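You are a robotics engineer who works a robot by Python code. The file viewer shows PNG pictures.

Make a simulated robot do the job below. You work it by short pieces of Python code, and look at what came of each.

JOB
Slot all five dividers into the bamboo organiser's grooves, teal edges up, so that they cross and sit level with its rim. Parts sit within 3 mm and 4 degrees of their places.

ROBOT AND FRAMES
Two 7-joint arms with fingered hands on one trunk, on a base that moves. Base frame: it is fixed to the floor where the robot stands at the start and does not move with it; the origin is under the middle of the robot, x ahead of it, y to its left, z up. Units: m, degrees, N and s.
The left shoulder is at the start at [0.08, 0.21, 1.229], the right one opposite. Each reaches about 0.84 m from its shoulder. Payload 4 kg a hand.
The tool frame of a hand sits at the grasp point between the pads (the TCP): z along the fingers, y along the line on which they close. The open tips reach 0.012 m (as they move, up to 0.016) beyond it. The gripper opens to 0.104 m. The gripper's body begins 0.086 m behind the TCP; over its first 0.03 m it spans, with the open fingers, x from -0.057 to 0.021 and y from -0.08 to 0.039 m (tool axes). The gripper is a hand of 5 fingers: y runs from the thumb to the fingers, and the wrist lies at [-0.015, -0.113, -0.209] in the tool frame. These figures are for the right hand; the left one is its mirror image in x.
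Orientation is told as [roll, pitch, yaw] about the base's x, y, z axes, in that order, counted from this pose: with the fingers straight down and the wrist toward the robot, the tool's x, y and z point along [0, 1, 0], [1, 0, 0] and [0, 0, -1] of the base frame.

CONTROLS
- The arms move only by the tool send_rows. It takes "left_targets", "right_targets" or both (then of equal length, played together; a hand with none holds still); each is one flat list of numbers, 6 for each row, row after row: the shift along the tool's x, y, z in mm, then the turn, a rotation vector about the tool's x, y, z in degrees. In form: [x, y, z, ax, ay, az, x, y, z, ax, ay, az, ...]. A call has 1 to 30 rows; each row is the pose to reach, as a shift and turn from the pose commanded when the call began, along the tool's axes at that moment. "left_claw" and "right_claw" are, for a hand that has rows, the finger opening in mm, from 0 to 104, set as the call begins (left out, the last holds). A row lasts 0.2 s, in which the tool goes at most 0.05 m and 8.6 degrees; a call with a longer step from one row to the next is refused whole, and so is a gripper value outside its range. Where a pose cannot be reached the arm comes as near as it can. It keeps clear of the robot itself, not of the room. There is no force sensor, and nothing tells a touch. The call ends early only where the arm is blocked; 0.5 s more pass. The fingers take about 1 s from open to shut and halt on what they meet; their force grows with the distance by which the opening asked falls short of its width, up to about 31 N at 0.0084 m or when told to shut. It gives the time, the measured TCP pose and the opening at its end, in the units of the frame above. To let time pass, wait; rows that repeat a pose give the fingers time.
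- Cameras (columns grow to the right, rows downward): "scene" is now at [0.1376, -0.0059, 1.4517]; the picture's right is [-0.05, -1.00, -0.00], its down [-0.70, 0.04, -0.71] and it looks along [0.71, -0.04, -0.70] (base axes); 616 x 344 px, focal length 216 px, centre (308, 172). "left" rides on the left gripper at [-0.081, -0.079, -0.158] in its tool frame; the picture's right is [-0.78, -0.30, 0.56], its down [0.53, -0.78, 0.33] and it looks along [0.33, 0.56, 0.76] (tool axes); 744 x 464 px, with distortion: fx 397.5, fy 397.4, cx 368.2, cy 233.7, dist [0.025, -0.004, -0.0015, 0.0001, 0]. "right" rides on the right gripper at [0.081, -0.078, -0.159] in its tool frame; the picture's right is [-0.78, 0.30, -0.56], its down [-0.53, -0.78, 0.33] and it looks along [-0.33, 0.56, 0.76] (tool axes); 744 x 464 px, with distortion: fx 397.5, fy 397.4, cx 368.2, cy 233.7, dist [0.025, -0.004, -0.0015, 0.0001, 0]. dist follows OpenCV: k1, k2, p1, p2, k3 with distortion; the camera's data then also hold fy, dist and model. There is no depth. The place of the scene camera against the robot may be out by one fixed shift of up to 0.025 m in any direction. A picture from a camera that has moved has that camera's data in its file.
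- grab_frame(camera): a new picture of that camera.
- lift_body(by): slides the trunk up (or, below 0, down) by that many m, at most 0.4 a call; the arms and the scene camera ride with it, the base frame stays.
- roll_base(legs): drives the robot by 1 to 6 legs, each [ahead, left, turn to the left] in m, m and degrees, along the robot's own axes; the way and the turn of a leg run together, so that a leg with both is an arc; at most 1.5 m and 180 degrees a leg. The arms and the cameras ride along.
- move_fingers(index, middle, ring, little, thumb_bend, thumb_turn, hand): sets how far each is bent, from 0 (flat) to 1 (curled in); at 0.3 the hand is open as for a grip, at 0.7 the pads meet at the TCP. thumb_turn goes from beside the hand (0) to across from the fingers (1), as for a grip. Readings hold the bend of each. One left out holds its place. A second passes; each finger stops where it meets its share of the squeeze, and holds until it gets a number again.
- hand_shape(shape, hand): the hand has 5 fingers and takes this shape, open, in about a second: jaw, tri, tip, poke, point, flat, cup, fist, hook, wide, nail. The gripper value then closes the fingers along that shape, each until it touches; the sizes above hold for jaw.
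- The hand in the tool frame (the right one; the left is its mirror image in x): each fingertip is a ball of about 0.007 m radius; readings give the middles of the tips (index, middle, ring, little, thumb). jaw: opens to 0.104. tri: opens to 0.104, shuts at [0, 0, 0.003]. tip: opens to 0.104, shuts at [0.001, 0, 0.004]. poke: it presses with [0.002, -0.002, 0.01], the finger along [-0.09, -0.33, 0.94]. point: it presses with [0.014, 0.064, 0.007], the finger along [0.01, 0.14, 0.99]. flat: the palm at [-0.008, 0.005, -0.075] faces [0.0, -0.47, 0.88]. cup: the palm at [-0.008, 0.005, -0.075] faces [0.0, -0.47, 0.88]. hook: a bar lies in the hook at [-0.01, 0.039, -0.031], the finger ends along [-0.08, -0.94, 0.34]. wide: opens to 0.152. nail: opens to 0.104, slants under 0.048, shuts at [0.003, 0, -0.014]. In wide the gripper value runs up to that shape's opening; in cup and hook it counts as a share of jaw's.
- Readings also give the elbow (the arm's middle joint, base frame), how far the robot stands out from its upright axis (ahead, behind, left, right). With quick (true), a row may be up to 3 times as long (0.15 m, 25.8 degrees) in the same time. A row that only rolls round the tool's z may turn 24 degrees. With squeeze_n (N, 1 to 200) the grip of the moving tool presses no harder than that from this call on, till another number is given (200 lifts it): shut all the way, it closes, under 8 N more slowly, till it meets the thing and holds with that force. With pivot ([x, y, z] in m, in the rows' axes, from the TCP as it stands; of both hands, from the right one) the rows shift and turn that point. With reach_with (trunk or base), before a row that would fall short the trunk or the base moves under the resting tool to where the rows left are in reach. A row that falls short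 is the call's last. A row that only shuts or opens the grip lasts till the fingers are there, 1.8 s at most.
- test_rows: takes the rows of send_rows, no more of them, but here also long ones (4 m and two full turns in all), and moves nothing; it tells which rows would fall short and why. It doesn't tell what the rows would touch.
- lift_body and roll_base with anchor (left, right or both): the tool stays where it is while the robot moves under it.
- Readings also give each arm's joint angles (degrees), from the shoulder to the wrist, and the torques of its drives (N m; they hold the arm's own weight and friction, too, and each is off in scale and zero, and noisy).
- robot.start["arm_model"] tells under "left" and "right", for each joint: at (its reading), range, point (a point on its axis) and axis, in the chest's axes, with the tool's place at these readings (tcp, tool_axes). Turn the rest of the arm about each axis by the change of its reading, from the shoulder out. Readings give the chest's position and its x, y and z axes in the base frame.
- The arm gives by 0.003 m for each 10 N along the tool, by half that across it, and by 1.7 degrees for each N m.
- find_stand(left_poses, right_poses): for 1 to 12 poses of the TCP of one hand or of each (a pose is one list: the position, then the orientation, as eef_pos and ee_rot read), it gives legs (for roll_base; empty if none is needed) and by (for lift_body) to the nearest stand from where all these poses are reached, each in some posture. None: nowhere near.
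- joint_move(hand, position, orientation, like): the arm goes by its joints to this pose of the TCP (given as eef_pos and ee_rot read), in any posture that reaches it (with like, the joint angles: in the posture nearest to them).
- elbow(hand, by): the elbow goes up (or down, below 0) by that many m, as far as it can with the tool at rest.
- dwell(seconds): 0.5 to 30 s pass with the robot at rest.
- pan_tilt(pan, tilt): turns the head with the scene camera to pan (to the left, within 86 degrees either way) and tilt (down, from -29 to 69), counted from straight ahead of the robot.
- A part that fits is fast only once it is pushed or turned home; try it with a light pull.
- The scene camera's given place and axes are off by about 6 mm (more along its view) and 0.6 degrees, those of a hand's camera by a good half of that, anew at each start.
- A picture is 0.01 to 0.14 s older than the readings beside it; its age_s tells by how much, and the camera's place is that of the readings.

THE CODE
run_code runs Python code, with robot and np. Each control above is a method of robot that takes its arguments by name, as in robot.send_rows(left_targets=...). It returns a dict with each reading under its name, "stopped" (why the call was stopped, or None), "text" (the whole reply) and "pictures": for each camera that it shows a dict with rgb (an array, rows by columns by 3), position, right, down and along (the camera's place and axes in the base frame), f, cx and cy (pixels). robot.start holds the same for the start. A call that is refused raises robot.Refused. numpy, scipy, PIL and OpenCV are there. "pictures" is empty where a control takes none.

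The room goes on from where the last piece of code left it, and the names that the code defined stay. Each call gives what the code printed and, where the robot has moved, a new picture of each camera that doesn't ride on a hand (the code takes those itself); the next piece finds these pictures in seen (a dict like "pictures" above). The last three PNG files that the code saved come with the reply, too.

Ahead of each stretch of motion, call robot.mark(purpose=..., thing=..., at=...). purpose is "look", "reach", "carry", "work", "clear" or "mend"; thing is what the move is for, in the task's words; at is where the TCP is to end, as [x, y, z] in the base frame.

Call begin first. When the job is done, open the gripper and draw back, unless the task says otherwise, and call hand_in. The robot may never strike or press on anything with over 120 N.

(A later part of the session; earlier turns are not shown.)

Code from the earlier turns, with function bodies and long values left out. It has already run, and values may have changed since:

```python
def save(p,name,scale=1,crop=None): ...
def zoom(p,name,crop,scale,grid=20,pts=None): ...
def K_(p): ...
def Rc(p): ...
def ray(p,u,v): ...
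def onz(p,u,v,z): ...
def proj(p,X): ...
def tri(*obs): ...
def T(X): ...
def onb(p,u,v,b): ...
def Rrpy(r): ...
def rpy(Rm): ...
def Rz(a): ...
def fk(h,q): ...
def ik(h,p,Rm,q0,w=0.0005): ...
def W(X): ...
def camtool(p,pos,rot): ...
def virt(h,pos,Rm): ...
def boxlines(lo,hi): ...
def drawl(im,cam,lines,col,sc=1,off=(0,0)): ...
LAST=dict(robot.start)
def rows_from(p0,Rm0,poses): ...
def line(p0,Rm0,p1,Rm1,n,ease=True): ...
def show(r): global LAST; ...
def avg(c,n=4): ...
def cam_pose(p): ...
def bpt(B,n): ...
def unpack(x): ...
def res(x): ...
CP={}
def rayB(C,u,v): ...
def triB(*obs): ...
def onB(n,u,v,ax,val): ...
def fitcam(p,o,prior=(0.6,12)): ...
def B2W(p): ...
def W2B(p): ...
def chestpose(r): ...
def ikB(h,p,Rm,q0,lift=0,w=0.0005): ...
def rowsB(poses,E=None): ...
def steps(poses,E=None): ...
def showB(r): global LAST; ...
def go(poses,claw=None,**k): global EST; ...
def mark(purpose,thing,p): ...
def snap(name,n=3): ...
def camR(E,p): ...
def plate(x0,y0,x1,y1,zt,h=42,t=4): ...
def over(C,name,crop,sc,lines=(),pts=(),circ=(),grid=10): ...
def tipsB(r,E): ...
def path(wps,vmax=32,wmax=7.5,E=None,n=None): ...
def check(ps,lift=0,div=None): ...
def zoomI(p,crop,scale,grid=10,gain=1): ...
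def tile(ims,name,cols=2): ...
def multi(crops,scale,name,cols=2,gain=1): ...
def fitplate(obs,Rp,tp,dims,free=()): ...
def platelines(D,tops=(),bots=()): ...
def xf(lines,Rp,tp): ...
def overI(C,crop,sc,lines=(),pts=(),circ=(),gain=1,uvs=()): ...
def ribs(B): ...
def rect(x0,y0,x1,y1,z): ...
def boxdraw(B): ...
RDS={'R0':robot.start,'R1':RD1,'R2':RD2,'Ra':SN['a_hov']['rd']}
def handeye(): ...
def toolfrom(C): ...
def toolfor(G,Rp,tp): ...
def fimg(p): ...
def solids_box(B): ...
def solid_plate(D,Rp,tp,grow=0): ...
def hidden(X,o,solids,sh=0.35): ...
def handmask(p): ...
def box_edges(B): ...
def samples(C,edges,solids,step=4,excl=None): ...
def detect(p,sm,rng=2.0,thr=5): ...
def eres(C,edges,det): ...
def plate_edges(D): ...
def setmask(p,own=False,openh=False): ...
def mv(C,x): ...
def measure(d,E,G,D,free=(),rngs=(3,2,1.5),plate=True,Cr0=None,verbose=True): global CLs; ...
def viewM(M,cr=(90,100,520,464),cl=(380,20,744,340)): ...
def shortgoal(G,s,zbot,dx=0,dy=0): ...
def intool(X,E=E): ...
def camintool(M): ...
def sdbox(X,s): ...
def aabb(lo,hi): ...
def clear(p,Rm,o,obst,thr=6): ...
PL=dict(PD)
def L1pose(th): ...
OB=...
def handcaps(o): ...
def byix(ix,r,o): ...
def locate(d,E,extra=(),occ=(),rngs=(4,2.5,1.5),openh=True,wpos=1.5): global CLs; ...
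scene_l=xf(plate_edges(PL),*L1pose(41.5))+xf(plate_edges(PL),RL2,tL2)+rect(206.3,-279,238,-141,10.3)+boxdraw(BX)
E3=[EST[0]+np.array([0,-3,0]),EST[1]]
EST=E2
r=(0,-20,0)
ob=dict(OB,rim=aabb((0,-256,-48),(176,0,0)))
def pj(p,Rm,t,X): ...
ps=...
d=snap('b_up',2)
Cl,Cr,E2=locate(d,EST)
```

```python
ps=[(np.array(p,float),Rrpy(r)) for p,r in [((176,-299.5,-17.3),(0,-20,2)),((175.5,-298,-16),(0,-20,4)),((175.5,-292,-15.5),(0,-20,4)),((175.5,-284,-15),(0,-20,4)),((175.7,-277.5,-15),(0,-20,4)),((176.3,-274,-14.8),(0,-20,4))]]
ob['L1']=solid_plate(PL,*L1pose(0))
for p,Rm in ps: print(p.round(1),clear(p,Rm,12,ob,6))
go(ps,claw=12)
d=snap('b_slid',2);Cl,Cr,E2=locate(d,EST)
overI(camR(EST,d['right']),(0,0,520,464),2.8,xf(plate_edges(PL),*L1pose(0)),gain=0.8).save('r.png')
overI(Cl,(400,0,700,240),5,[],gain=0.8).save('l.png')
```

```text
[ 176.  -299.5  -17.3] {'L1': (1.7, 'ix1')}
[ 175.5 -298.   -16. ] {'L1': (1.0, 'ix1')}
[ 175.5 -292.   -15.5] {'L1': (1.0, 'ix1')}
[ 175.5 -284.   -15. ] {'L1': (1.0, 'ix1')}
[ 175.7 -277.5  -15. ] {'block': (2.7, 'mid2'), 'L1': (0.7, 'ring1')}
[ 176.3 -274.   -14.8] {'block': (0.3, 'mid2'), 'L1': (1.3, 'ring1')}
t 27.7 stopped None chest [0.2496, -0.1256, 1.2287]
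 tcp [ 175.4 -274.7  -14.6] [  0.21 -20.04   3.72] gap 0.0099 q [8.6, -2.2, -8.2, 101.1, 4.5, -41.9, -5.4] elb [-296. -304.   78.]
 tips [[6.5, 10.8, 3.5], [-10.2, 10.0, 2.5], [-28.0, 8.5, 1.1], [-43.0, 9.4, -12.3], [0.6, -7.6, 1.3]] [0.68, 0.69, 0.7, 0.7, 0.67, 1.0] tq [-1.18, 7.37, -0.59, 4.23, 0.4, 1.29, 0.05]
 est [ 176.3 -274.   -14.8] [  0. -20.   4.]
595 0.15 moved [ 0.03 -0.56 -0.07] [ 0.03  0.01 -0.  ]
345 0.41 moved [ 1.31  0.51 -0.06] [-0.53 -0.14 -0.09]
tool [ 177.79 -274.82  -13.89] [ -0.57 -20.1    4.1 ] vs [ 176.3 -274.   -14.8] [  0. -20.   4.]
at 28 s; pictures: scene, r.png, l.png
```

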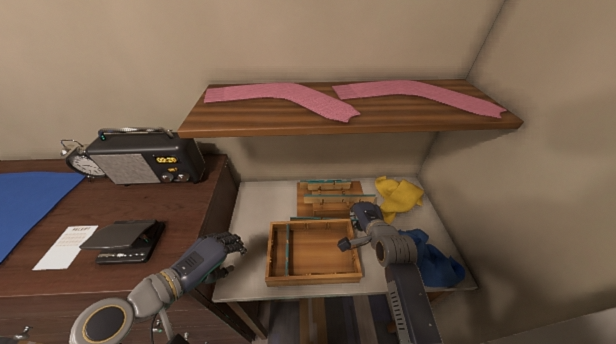

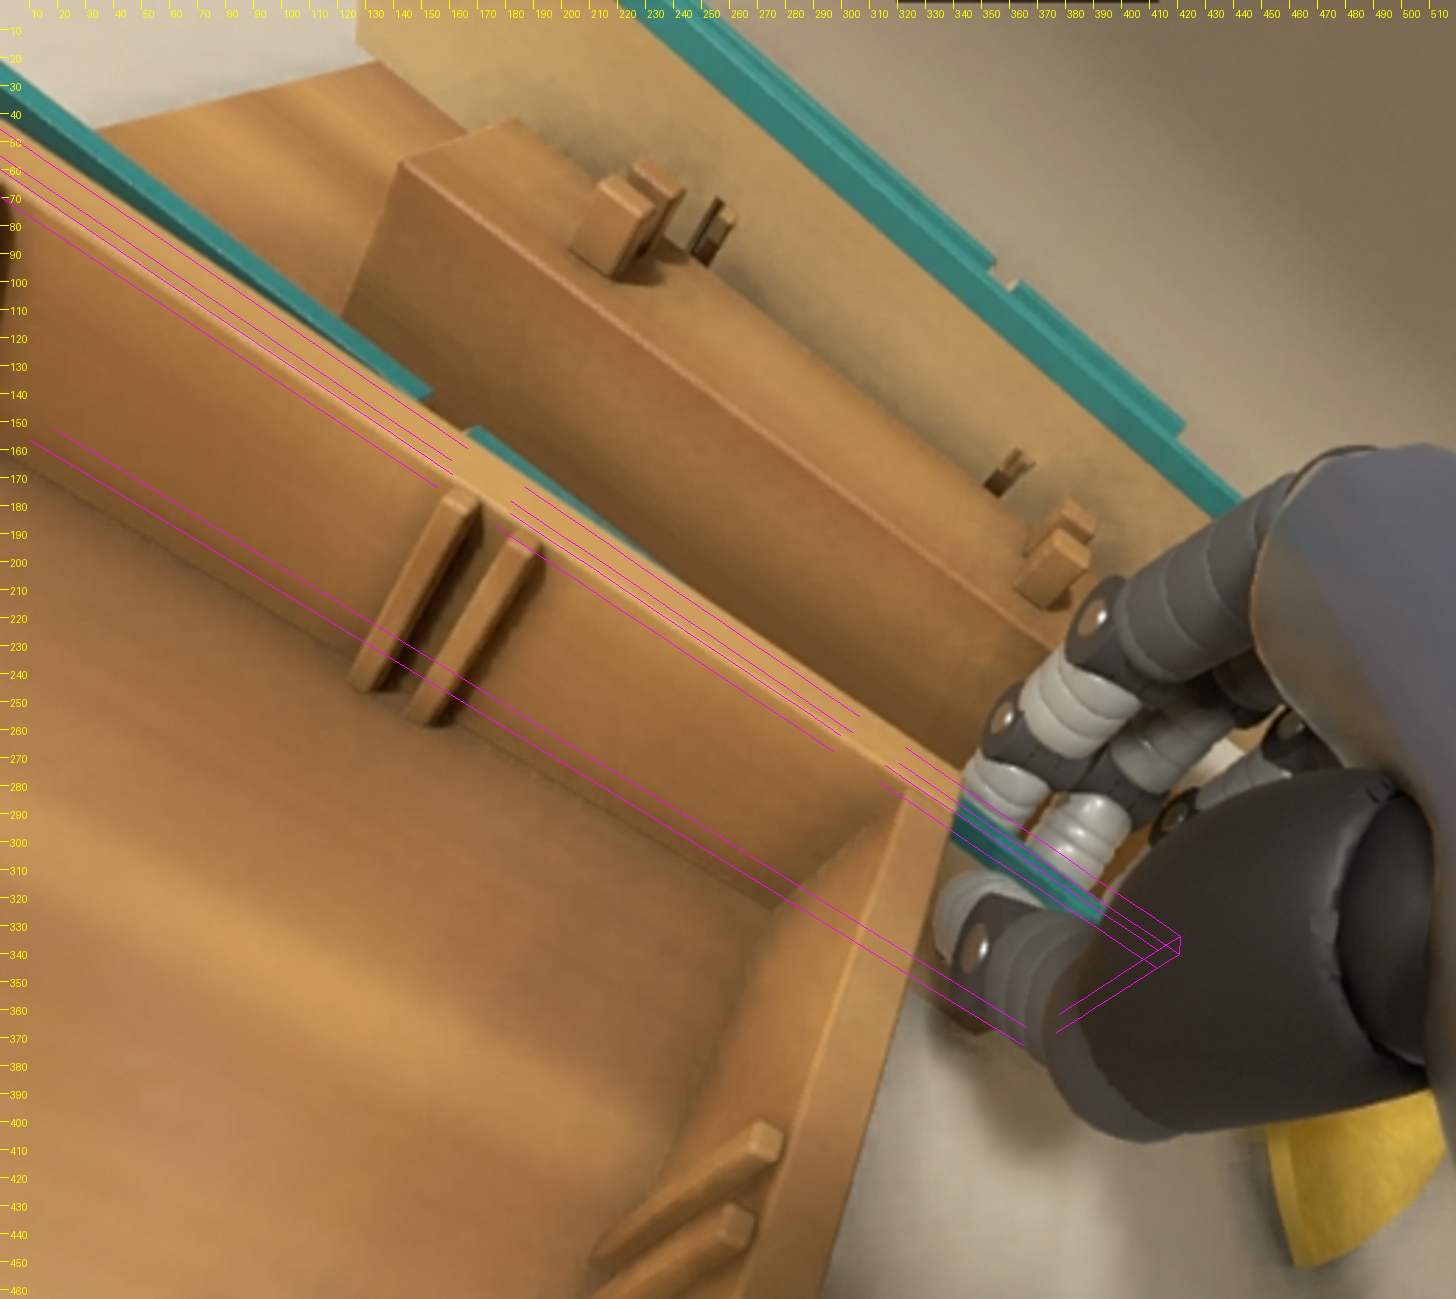

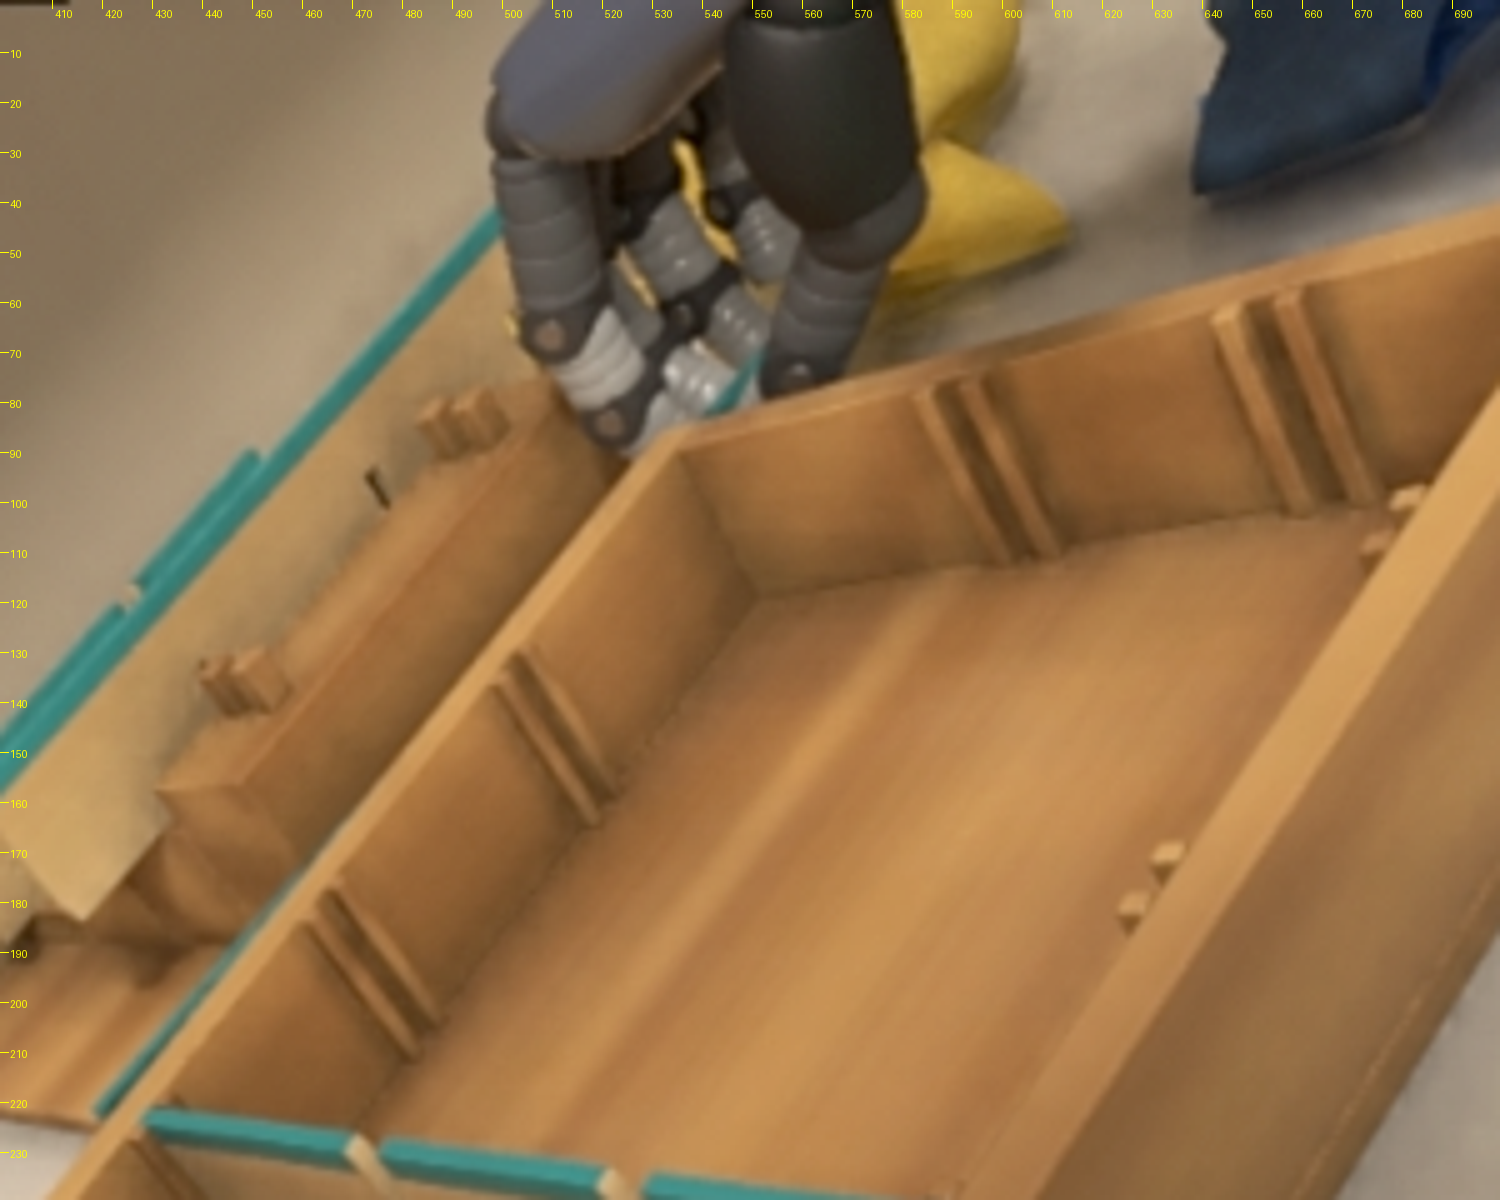

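```python
Ck=camR(EST,d['right'])
print('left end',onB(Cl,418.7,221.5,2,-7.1),'notch2',onB(Ck,154.5,139.5,2,-7.1),onB(Ck,171,151.5,2,-7.1),'near fingers',onB(Ck,343,283,2,-7.1),onB(Ck,393,322.5,2,-7.1),'img edge',onB(Ck,0,21,2,-7.1))
print('bot right corner',onB(Ck,349,368,2,-48.6))
print(tipsB(LAST,EST).round(1))
multi([(d['right'],300,250,440,390),(d['left'],490,30,590,110)],7,'r.png',gain=0.6)
```

```text
left end [195.2 -61.1  -7.1] notch2 [ 186.4 -162.    -7.1] [ 186.1 -169.2   -7.1] near fingers [ 179.  -258.8   -7.1] [ 175.9 -289.5   -7.1] img edge [191.7 -99.8  -7.1]
bot right corner [ 173.7 -295.3  -48.6]
[[ 187.2 -266.7  -14.4]
 [ 187.2 -283.5  -13.7]
 [ 186.6 -301.3  -12.9]
 [ 183.9 -316.6   -0. ]
 [ 169.6 -273.9  -18.6]]
at 28 s; pictures: r.png
```

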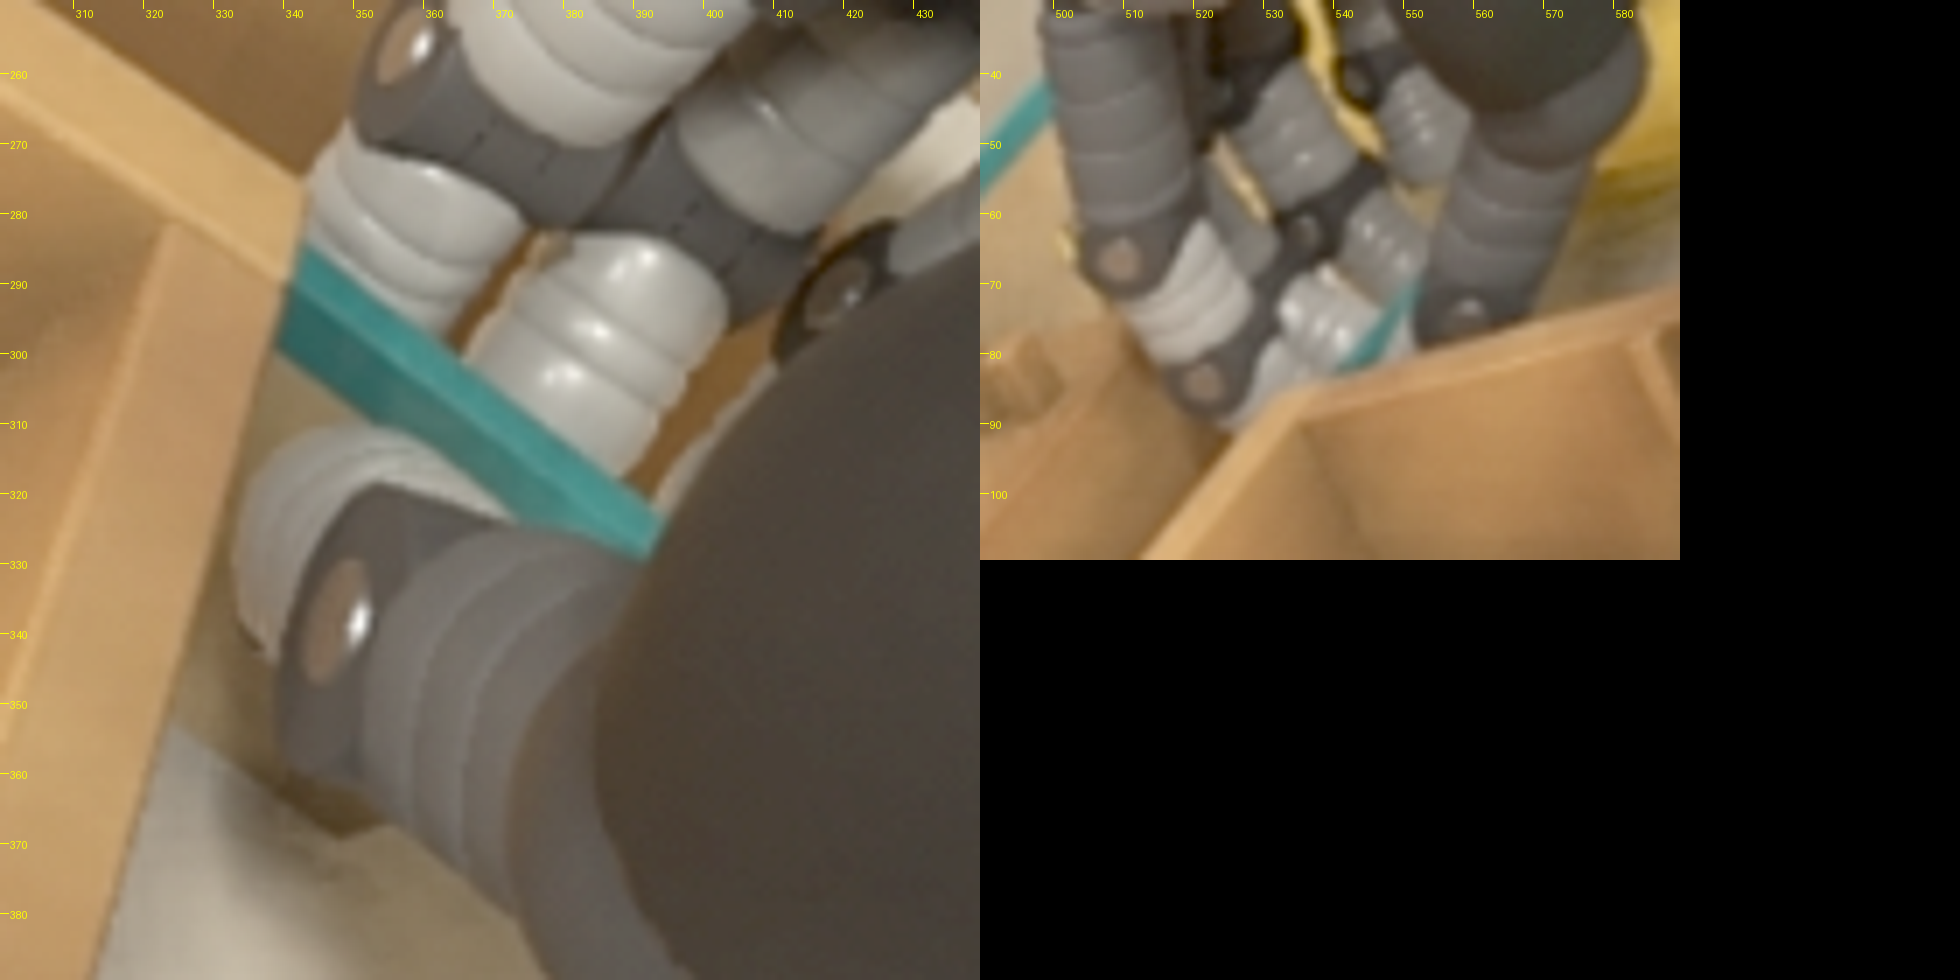

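```python
go([(EST[0]+[0.3,0,0],EST[1])],claw=0)
d=snap('b_grip',2)
overI(camR(EST,d['right']),(0,0,520,464),2.8,[],gain=0.8).save('r.png')
overI(Cl,(380,0,700,260),4.5,[],gain=0.8).save('l.png')
```

```text
t 28.6 stopped None chest [0.25, -0.1244, 1.2296]
 tcp [ 176.3 -273.4  -16.5] [  0.31 -19.94   4.12] gap 0.0051 q [8.6, -2.3, -8.3, 101.0, 4.6, -41.8, -5.6] elb [-296. -304.   78.]
 tips [[4.1, 9.7, 4.5], [-9.8, 8.1, 3.1], [-28.2, 3.5, 0.1], [-43.1, 6.6, -12.1], [2.0, -2.6, -0.8]] [0.68, 0.7, 0.71, 0.7, 0.69, 1.0] tq [0.25, 8.94, 0.09, 4.48, 0.16, 1.25, -0.02]
 est [ 176.6 -274.   -14.8] [  0. -20.   4.]
at 29 s; pictures: scene, r.png, l.png
```

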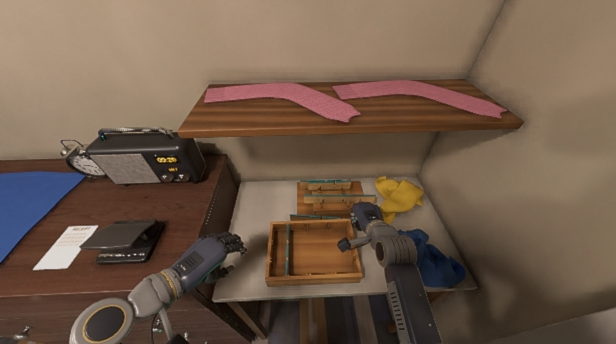

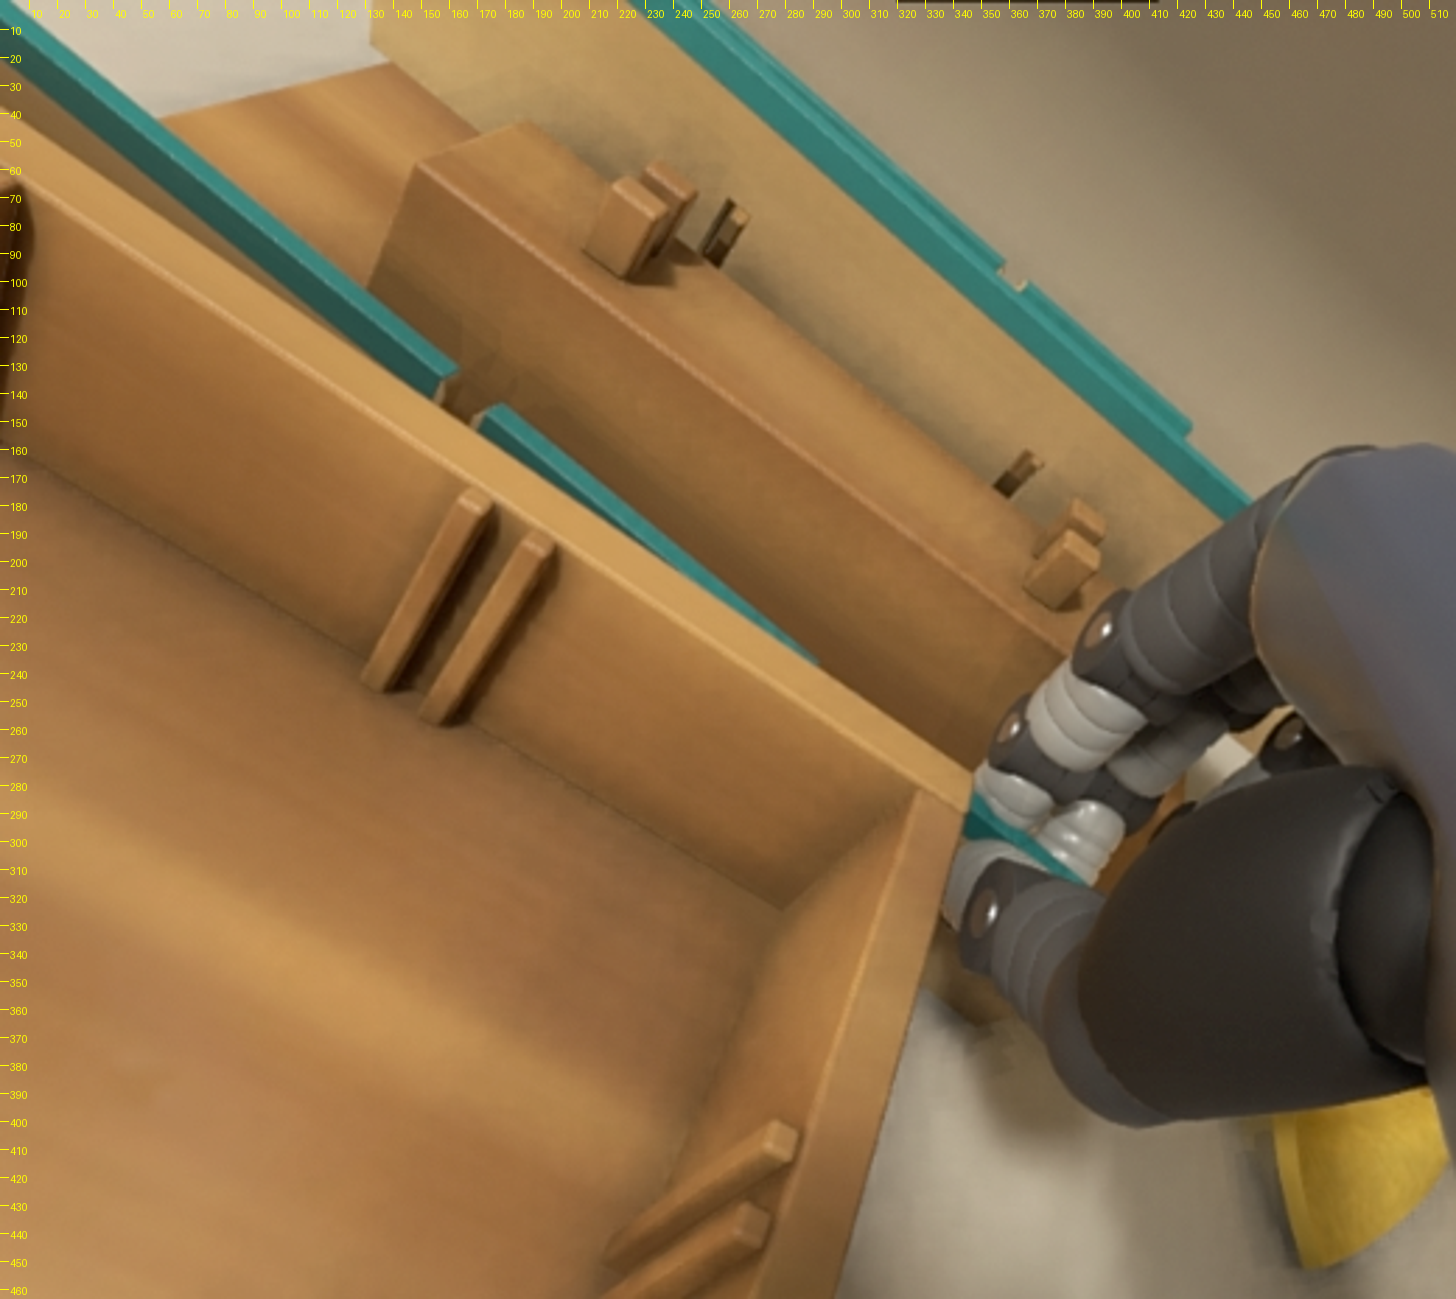

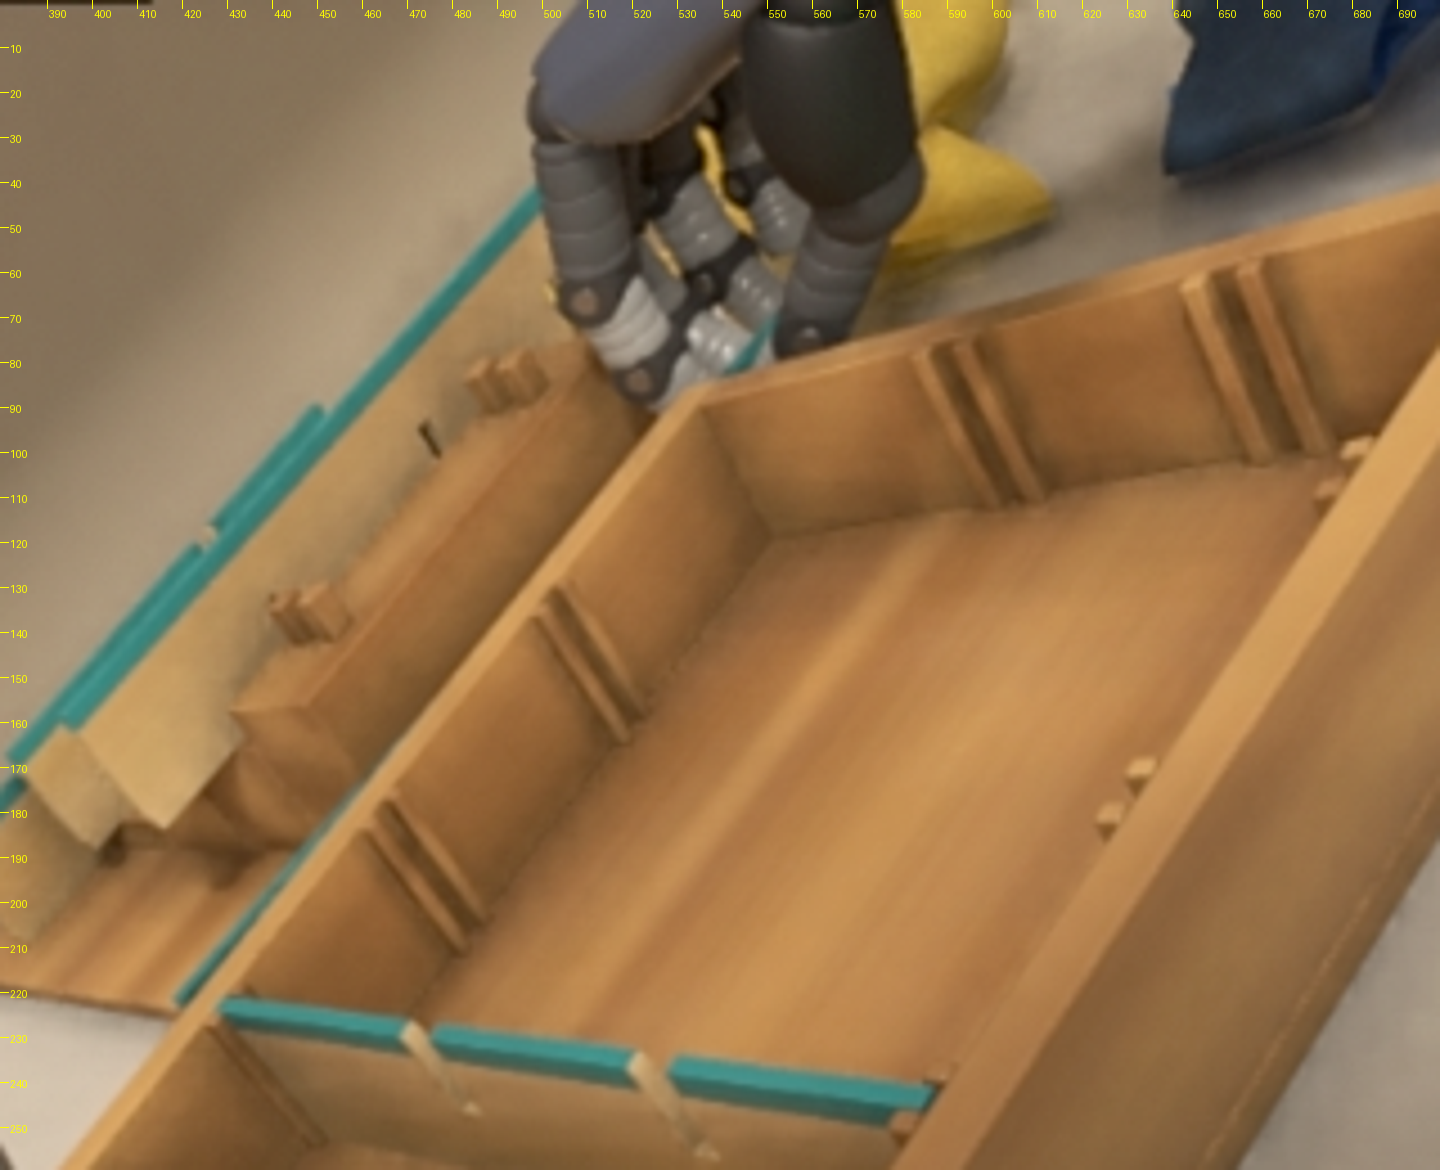

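```python
mark('carry','long divider',(54.5,-223,-7))
ps=[(np.array(p,float),Rrpy(r)) for p,r in [((177,-274,-9),(0,-20,4.5)),((178,-274,3),(0,-20,5.5)),((179,-274,19),(0,-20,6.5)),((179,-274,36),(0,-20,7.5)),((178,-272,50),(0,-20,8.5)),((175,-268,58),(0,-20,9))]]
go(ps)
d=snap('b_lift');save(d['left'],'l.png',2);save(d['right'],'r.png',2)
```

```text
t 30.3 stopped None chest [0.2501, -0.1243, 1.2296]
 tcp [ 175.3 -267.8   56.5] [ -0.08 -19.74   8.92] gap 0.0048 q [8.9, 3.4, -7.4, 110.6, 9.8, -57.8, -10.3] elb [-265. -307.   75.]
 tips [[5.0, 10.7, 3.9], [-12.1, 6.4, 2.9], [-27.2, 4.2, 0.4], [-43.1, 6.6, -12.1], [2.0, -2.6, -0.8]] [0.68, 0.7, 0.71, 0.71, 0.69, 1.0] tq [0.19, 9.77, 0.17, 4.15, 0.19, 1.33, 0.0]
 est [ 175. -268.   58.] [  0. -20.   9.]
at 30 s; pictures: scene, l.png, r.png
```

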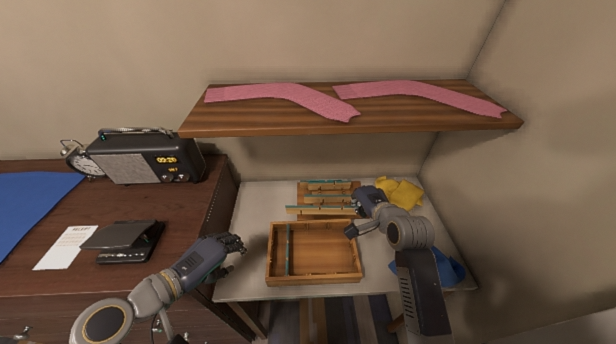

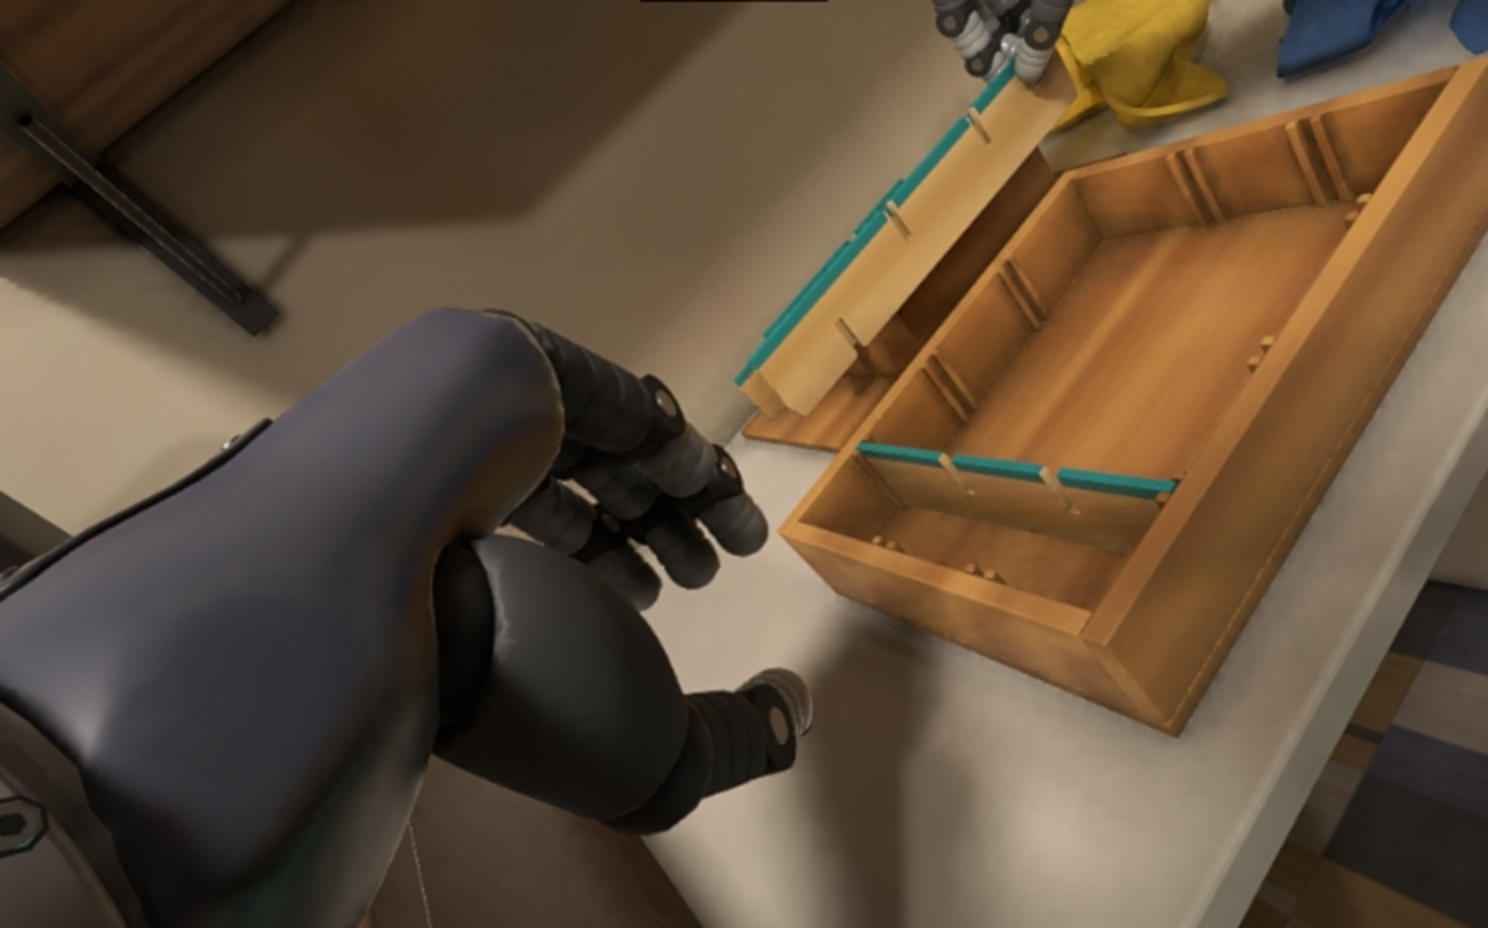

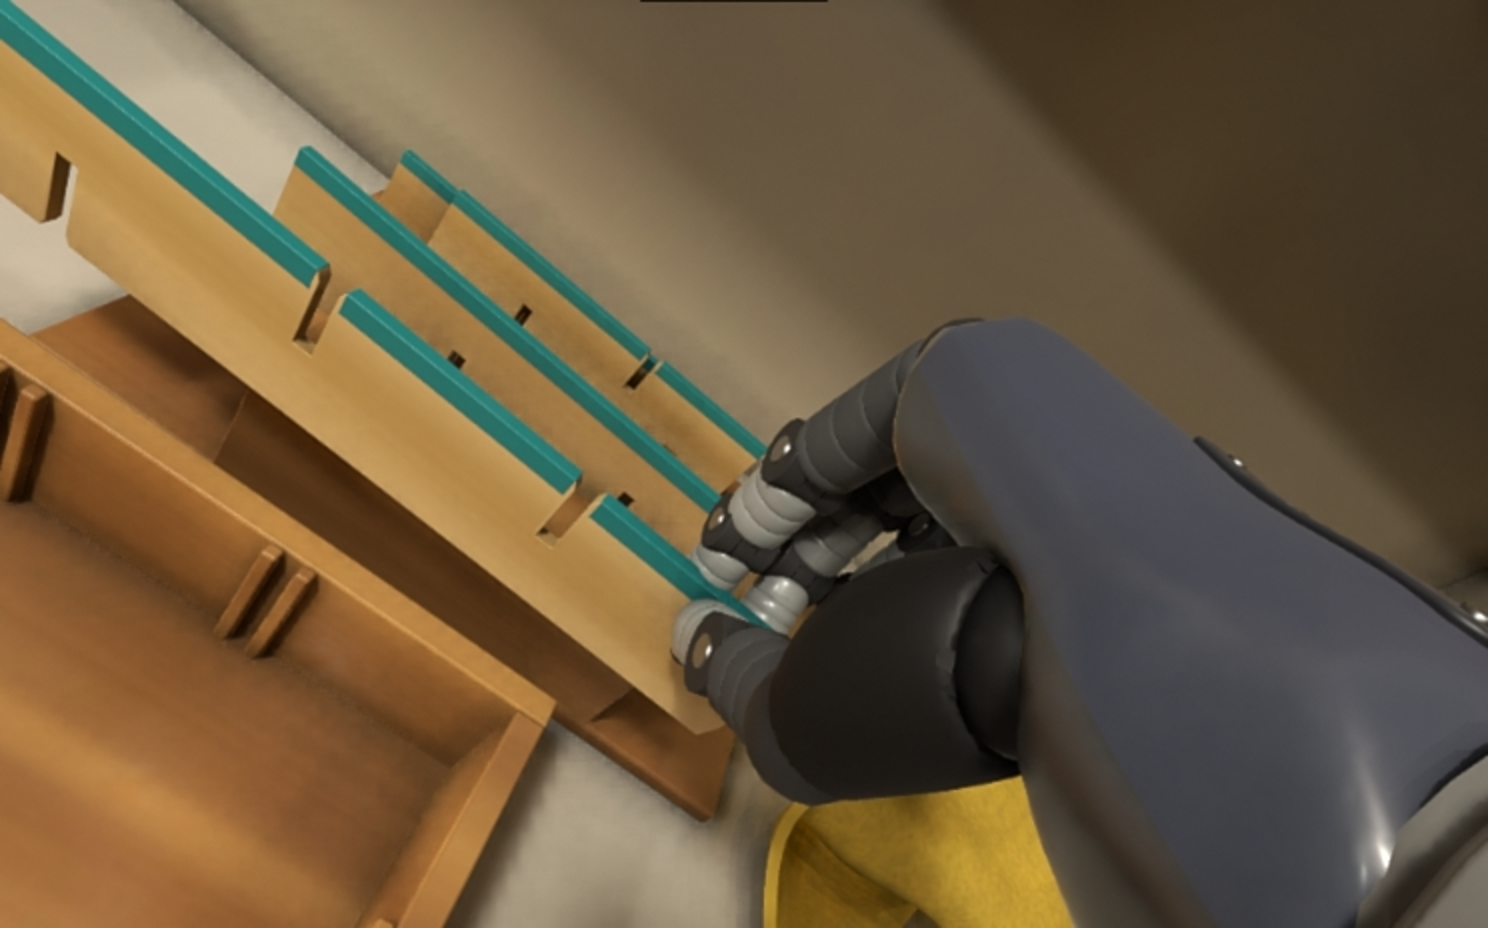

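```python
Cl,Cr,E2=locate(d,EST,openh=False)
obs=[(Cr,lambda D:(-108.8,2,0),(179,145.5)),(Cr,lambda D:(-176.2,2,0),(304,246.5)),(Cr,lambda D:(-101.2,2,0),(164.5,133.5)),(Cr,lambda D:(-235.5,-2,41.5),(349,367)),(Cr,lambda D:(-44,-2,41.5),(22,110.5)),
     (Cl,lambda D:(0,0,0),(374,181)),(Cl,lambda D:(-1.7,-2,41.5),(402.5,208)),(Cl,lambda D:(-235.5,-2,41.5),(538,48))]
Rp,tp,_=fitplate(obs,Rrpy((0,0,-2)),np.array([185,-55,65.]),PL)
G=(E2[1].T@Rp,E2[1].T@(tp-E2[0]))
M=measure(d,E2,G,PL,free=('Ln',));viewM(M,cr=(0,0,430,464),cl=(360,0,744,340))
```

```text
607 0.15 moved [ 0.02 -0.01 -0.21] [-0.01  0.    0.  ]
331 0.13 moved [2.21 1.89 0.67] [-0.12  0.58 -0.04]
tool [ 175.92 -266.47   57.45] [ -0.03 -19.41   8.97] vs [ 175. -268.   58.] [  0. -20.   9.]
res [ 0.4 -0.5 -0.2  1.  -0.2 -1.  -0.3 -0.6 -0.1  1.3  0.1 -0.9 -0.7  0.5  0.2 -0.3]
n [607, 331, 258, 511] med [0.15, 0.11, 0.15, 0.12]
left cam moved [-0.02 -0.02 -0.25] [-0.01 -0.01  0.  ]
tool [ 176.15 -266.52   57.3 ] [  0.04 -19.25   8.95] vs [ 175.92 -266.47   57.45] [ -0.03 -19.41   8.97]
plate rpy [-1.18 -1.35 -3.78] {'Ln': 236.74} grip [17.95 -3.49 12.4 ] [210.11  46.6   12.35]
  A top [190.88 -51.48  61.15]
  A bot [191.81 -52.4   19.67]
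  B top [ 175.18 -287.65   66.  ]
  B bot [ 176.1  -288.57   24.52]
at 30 s; pictures: r.png, l.png
```

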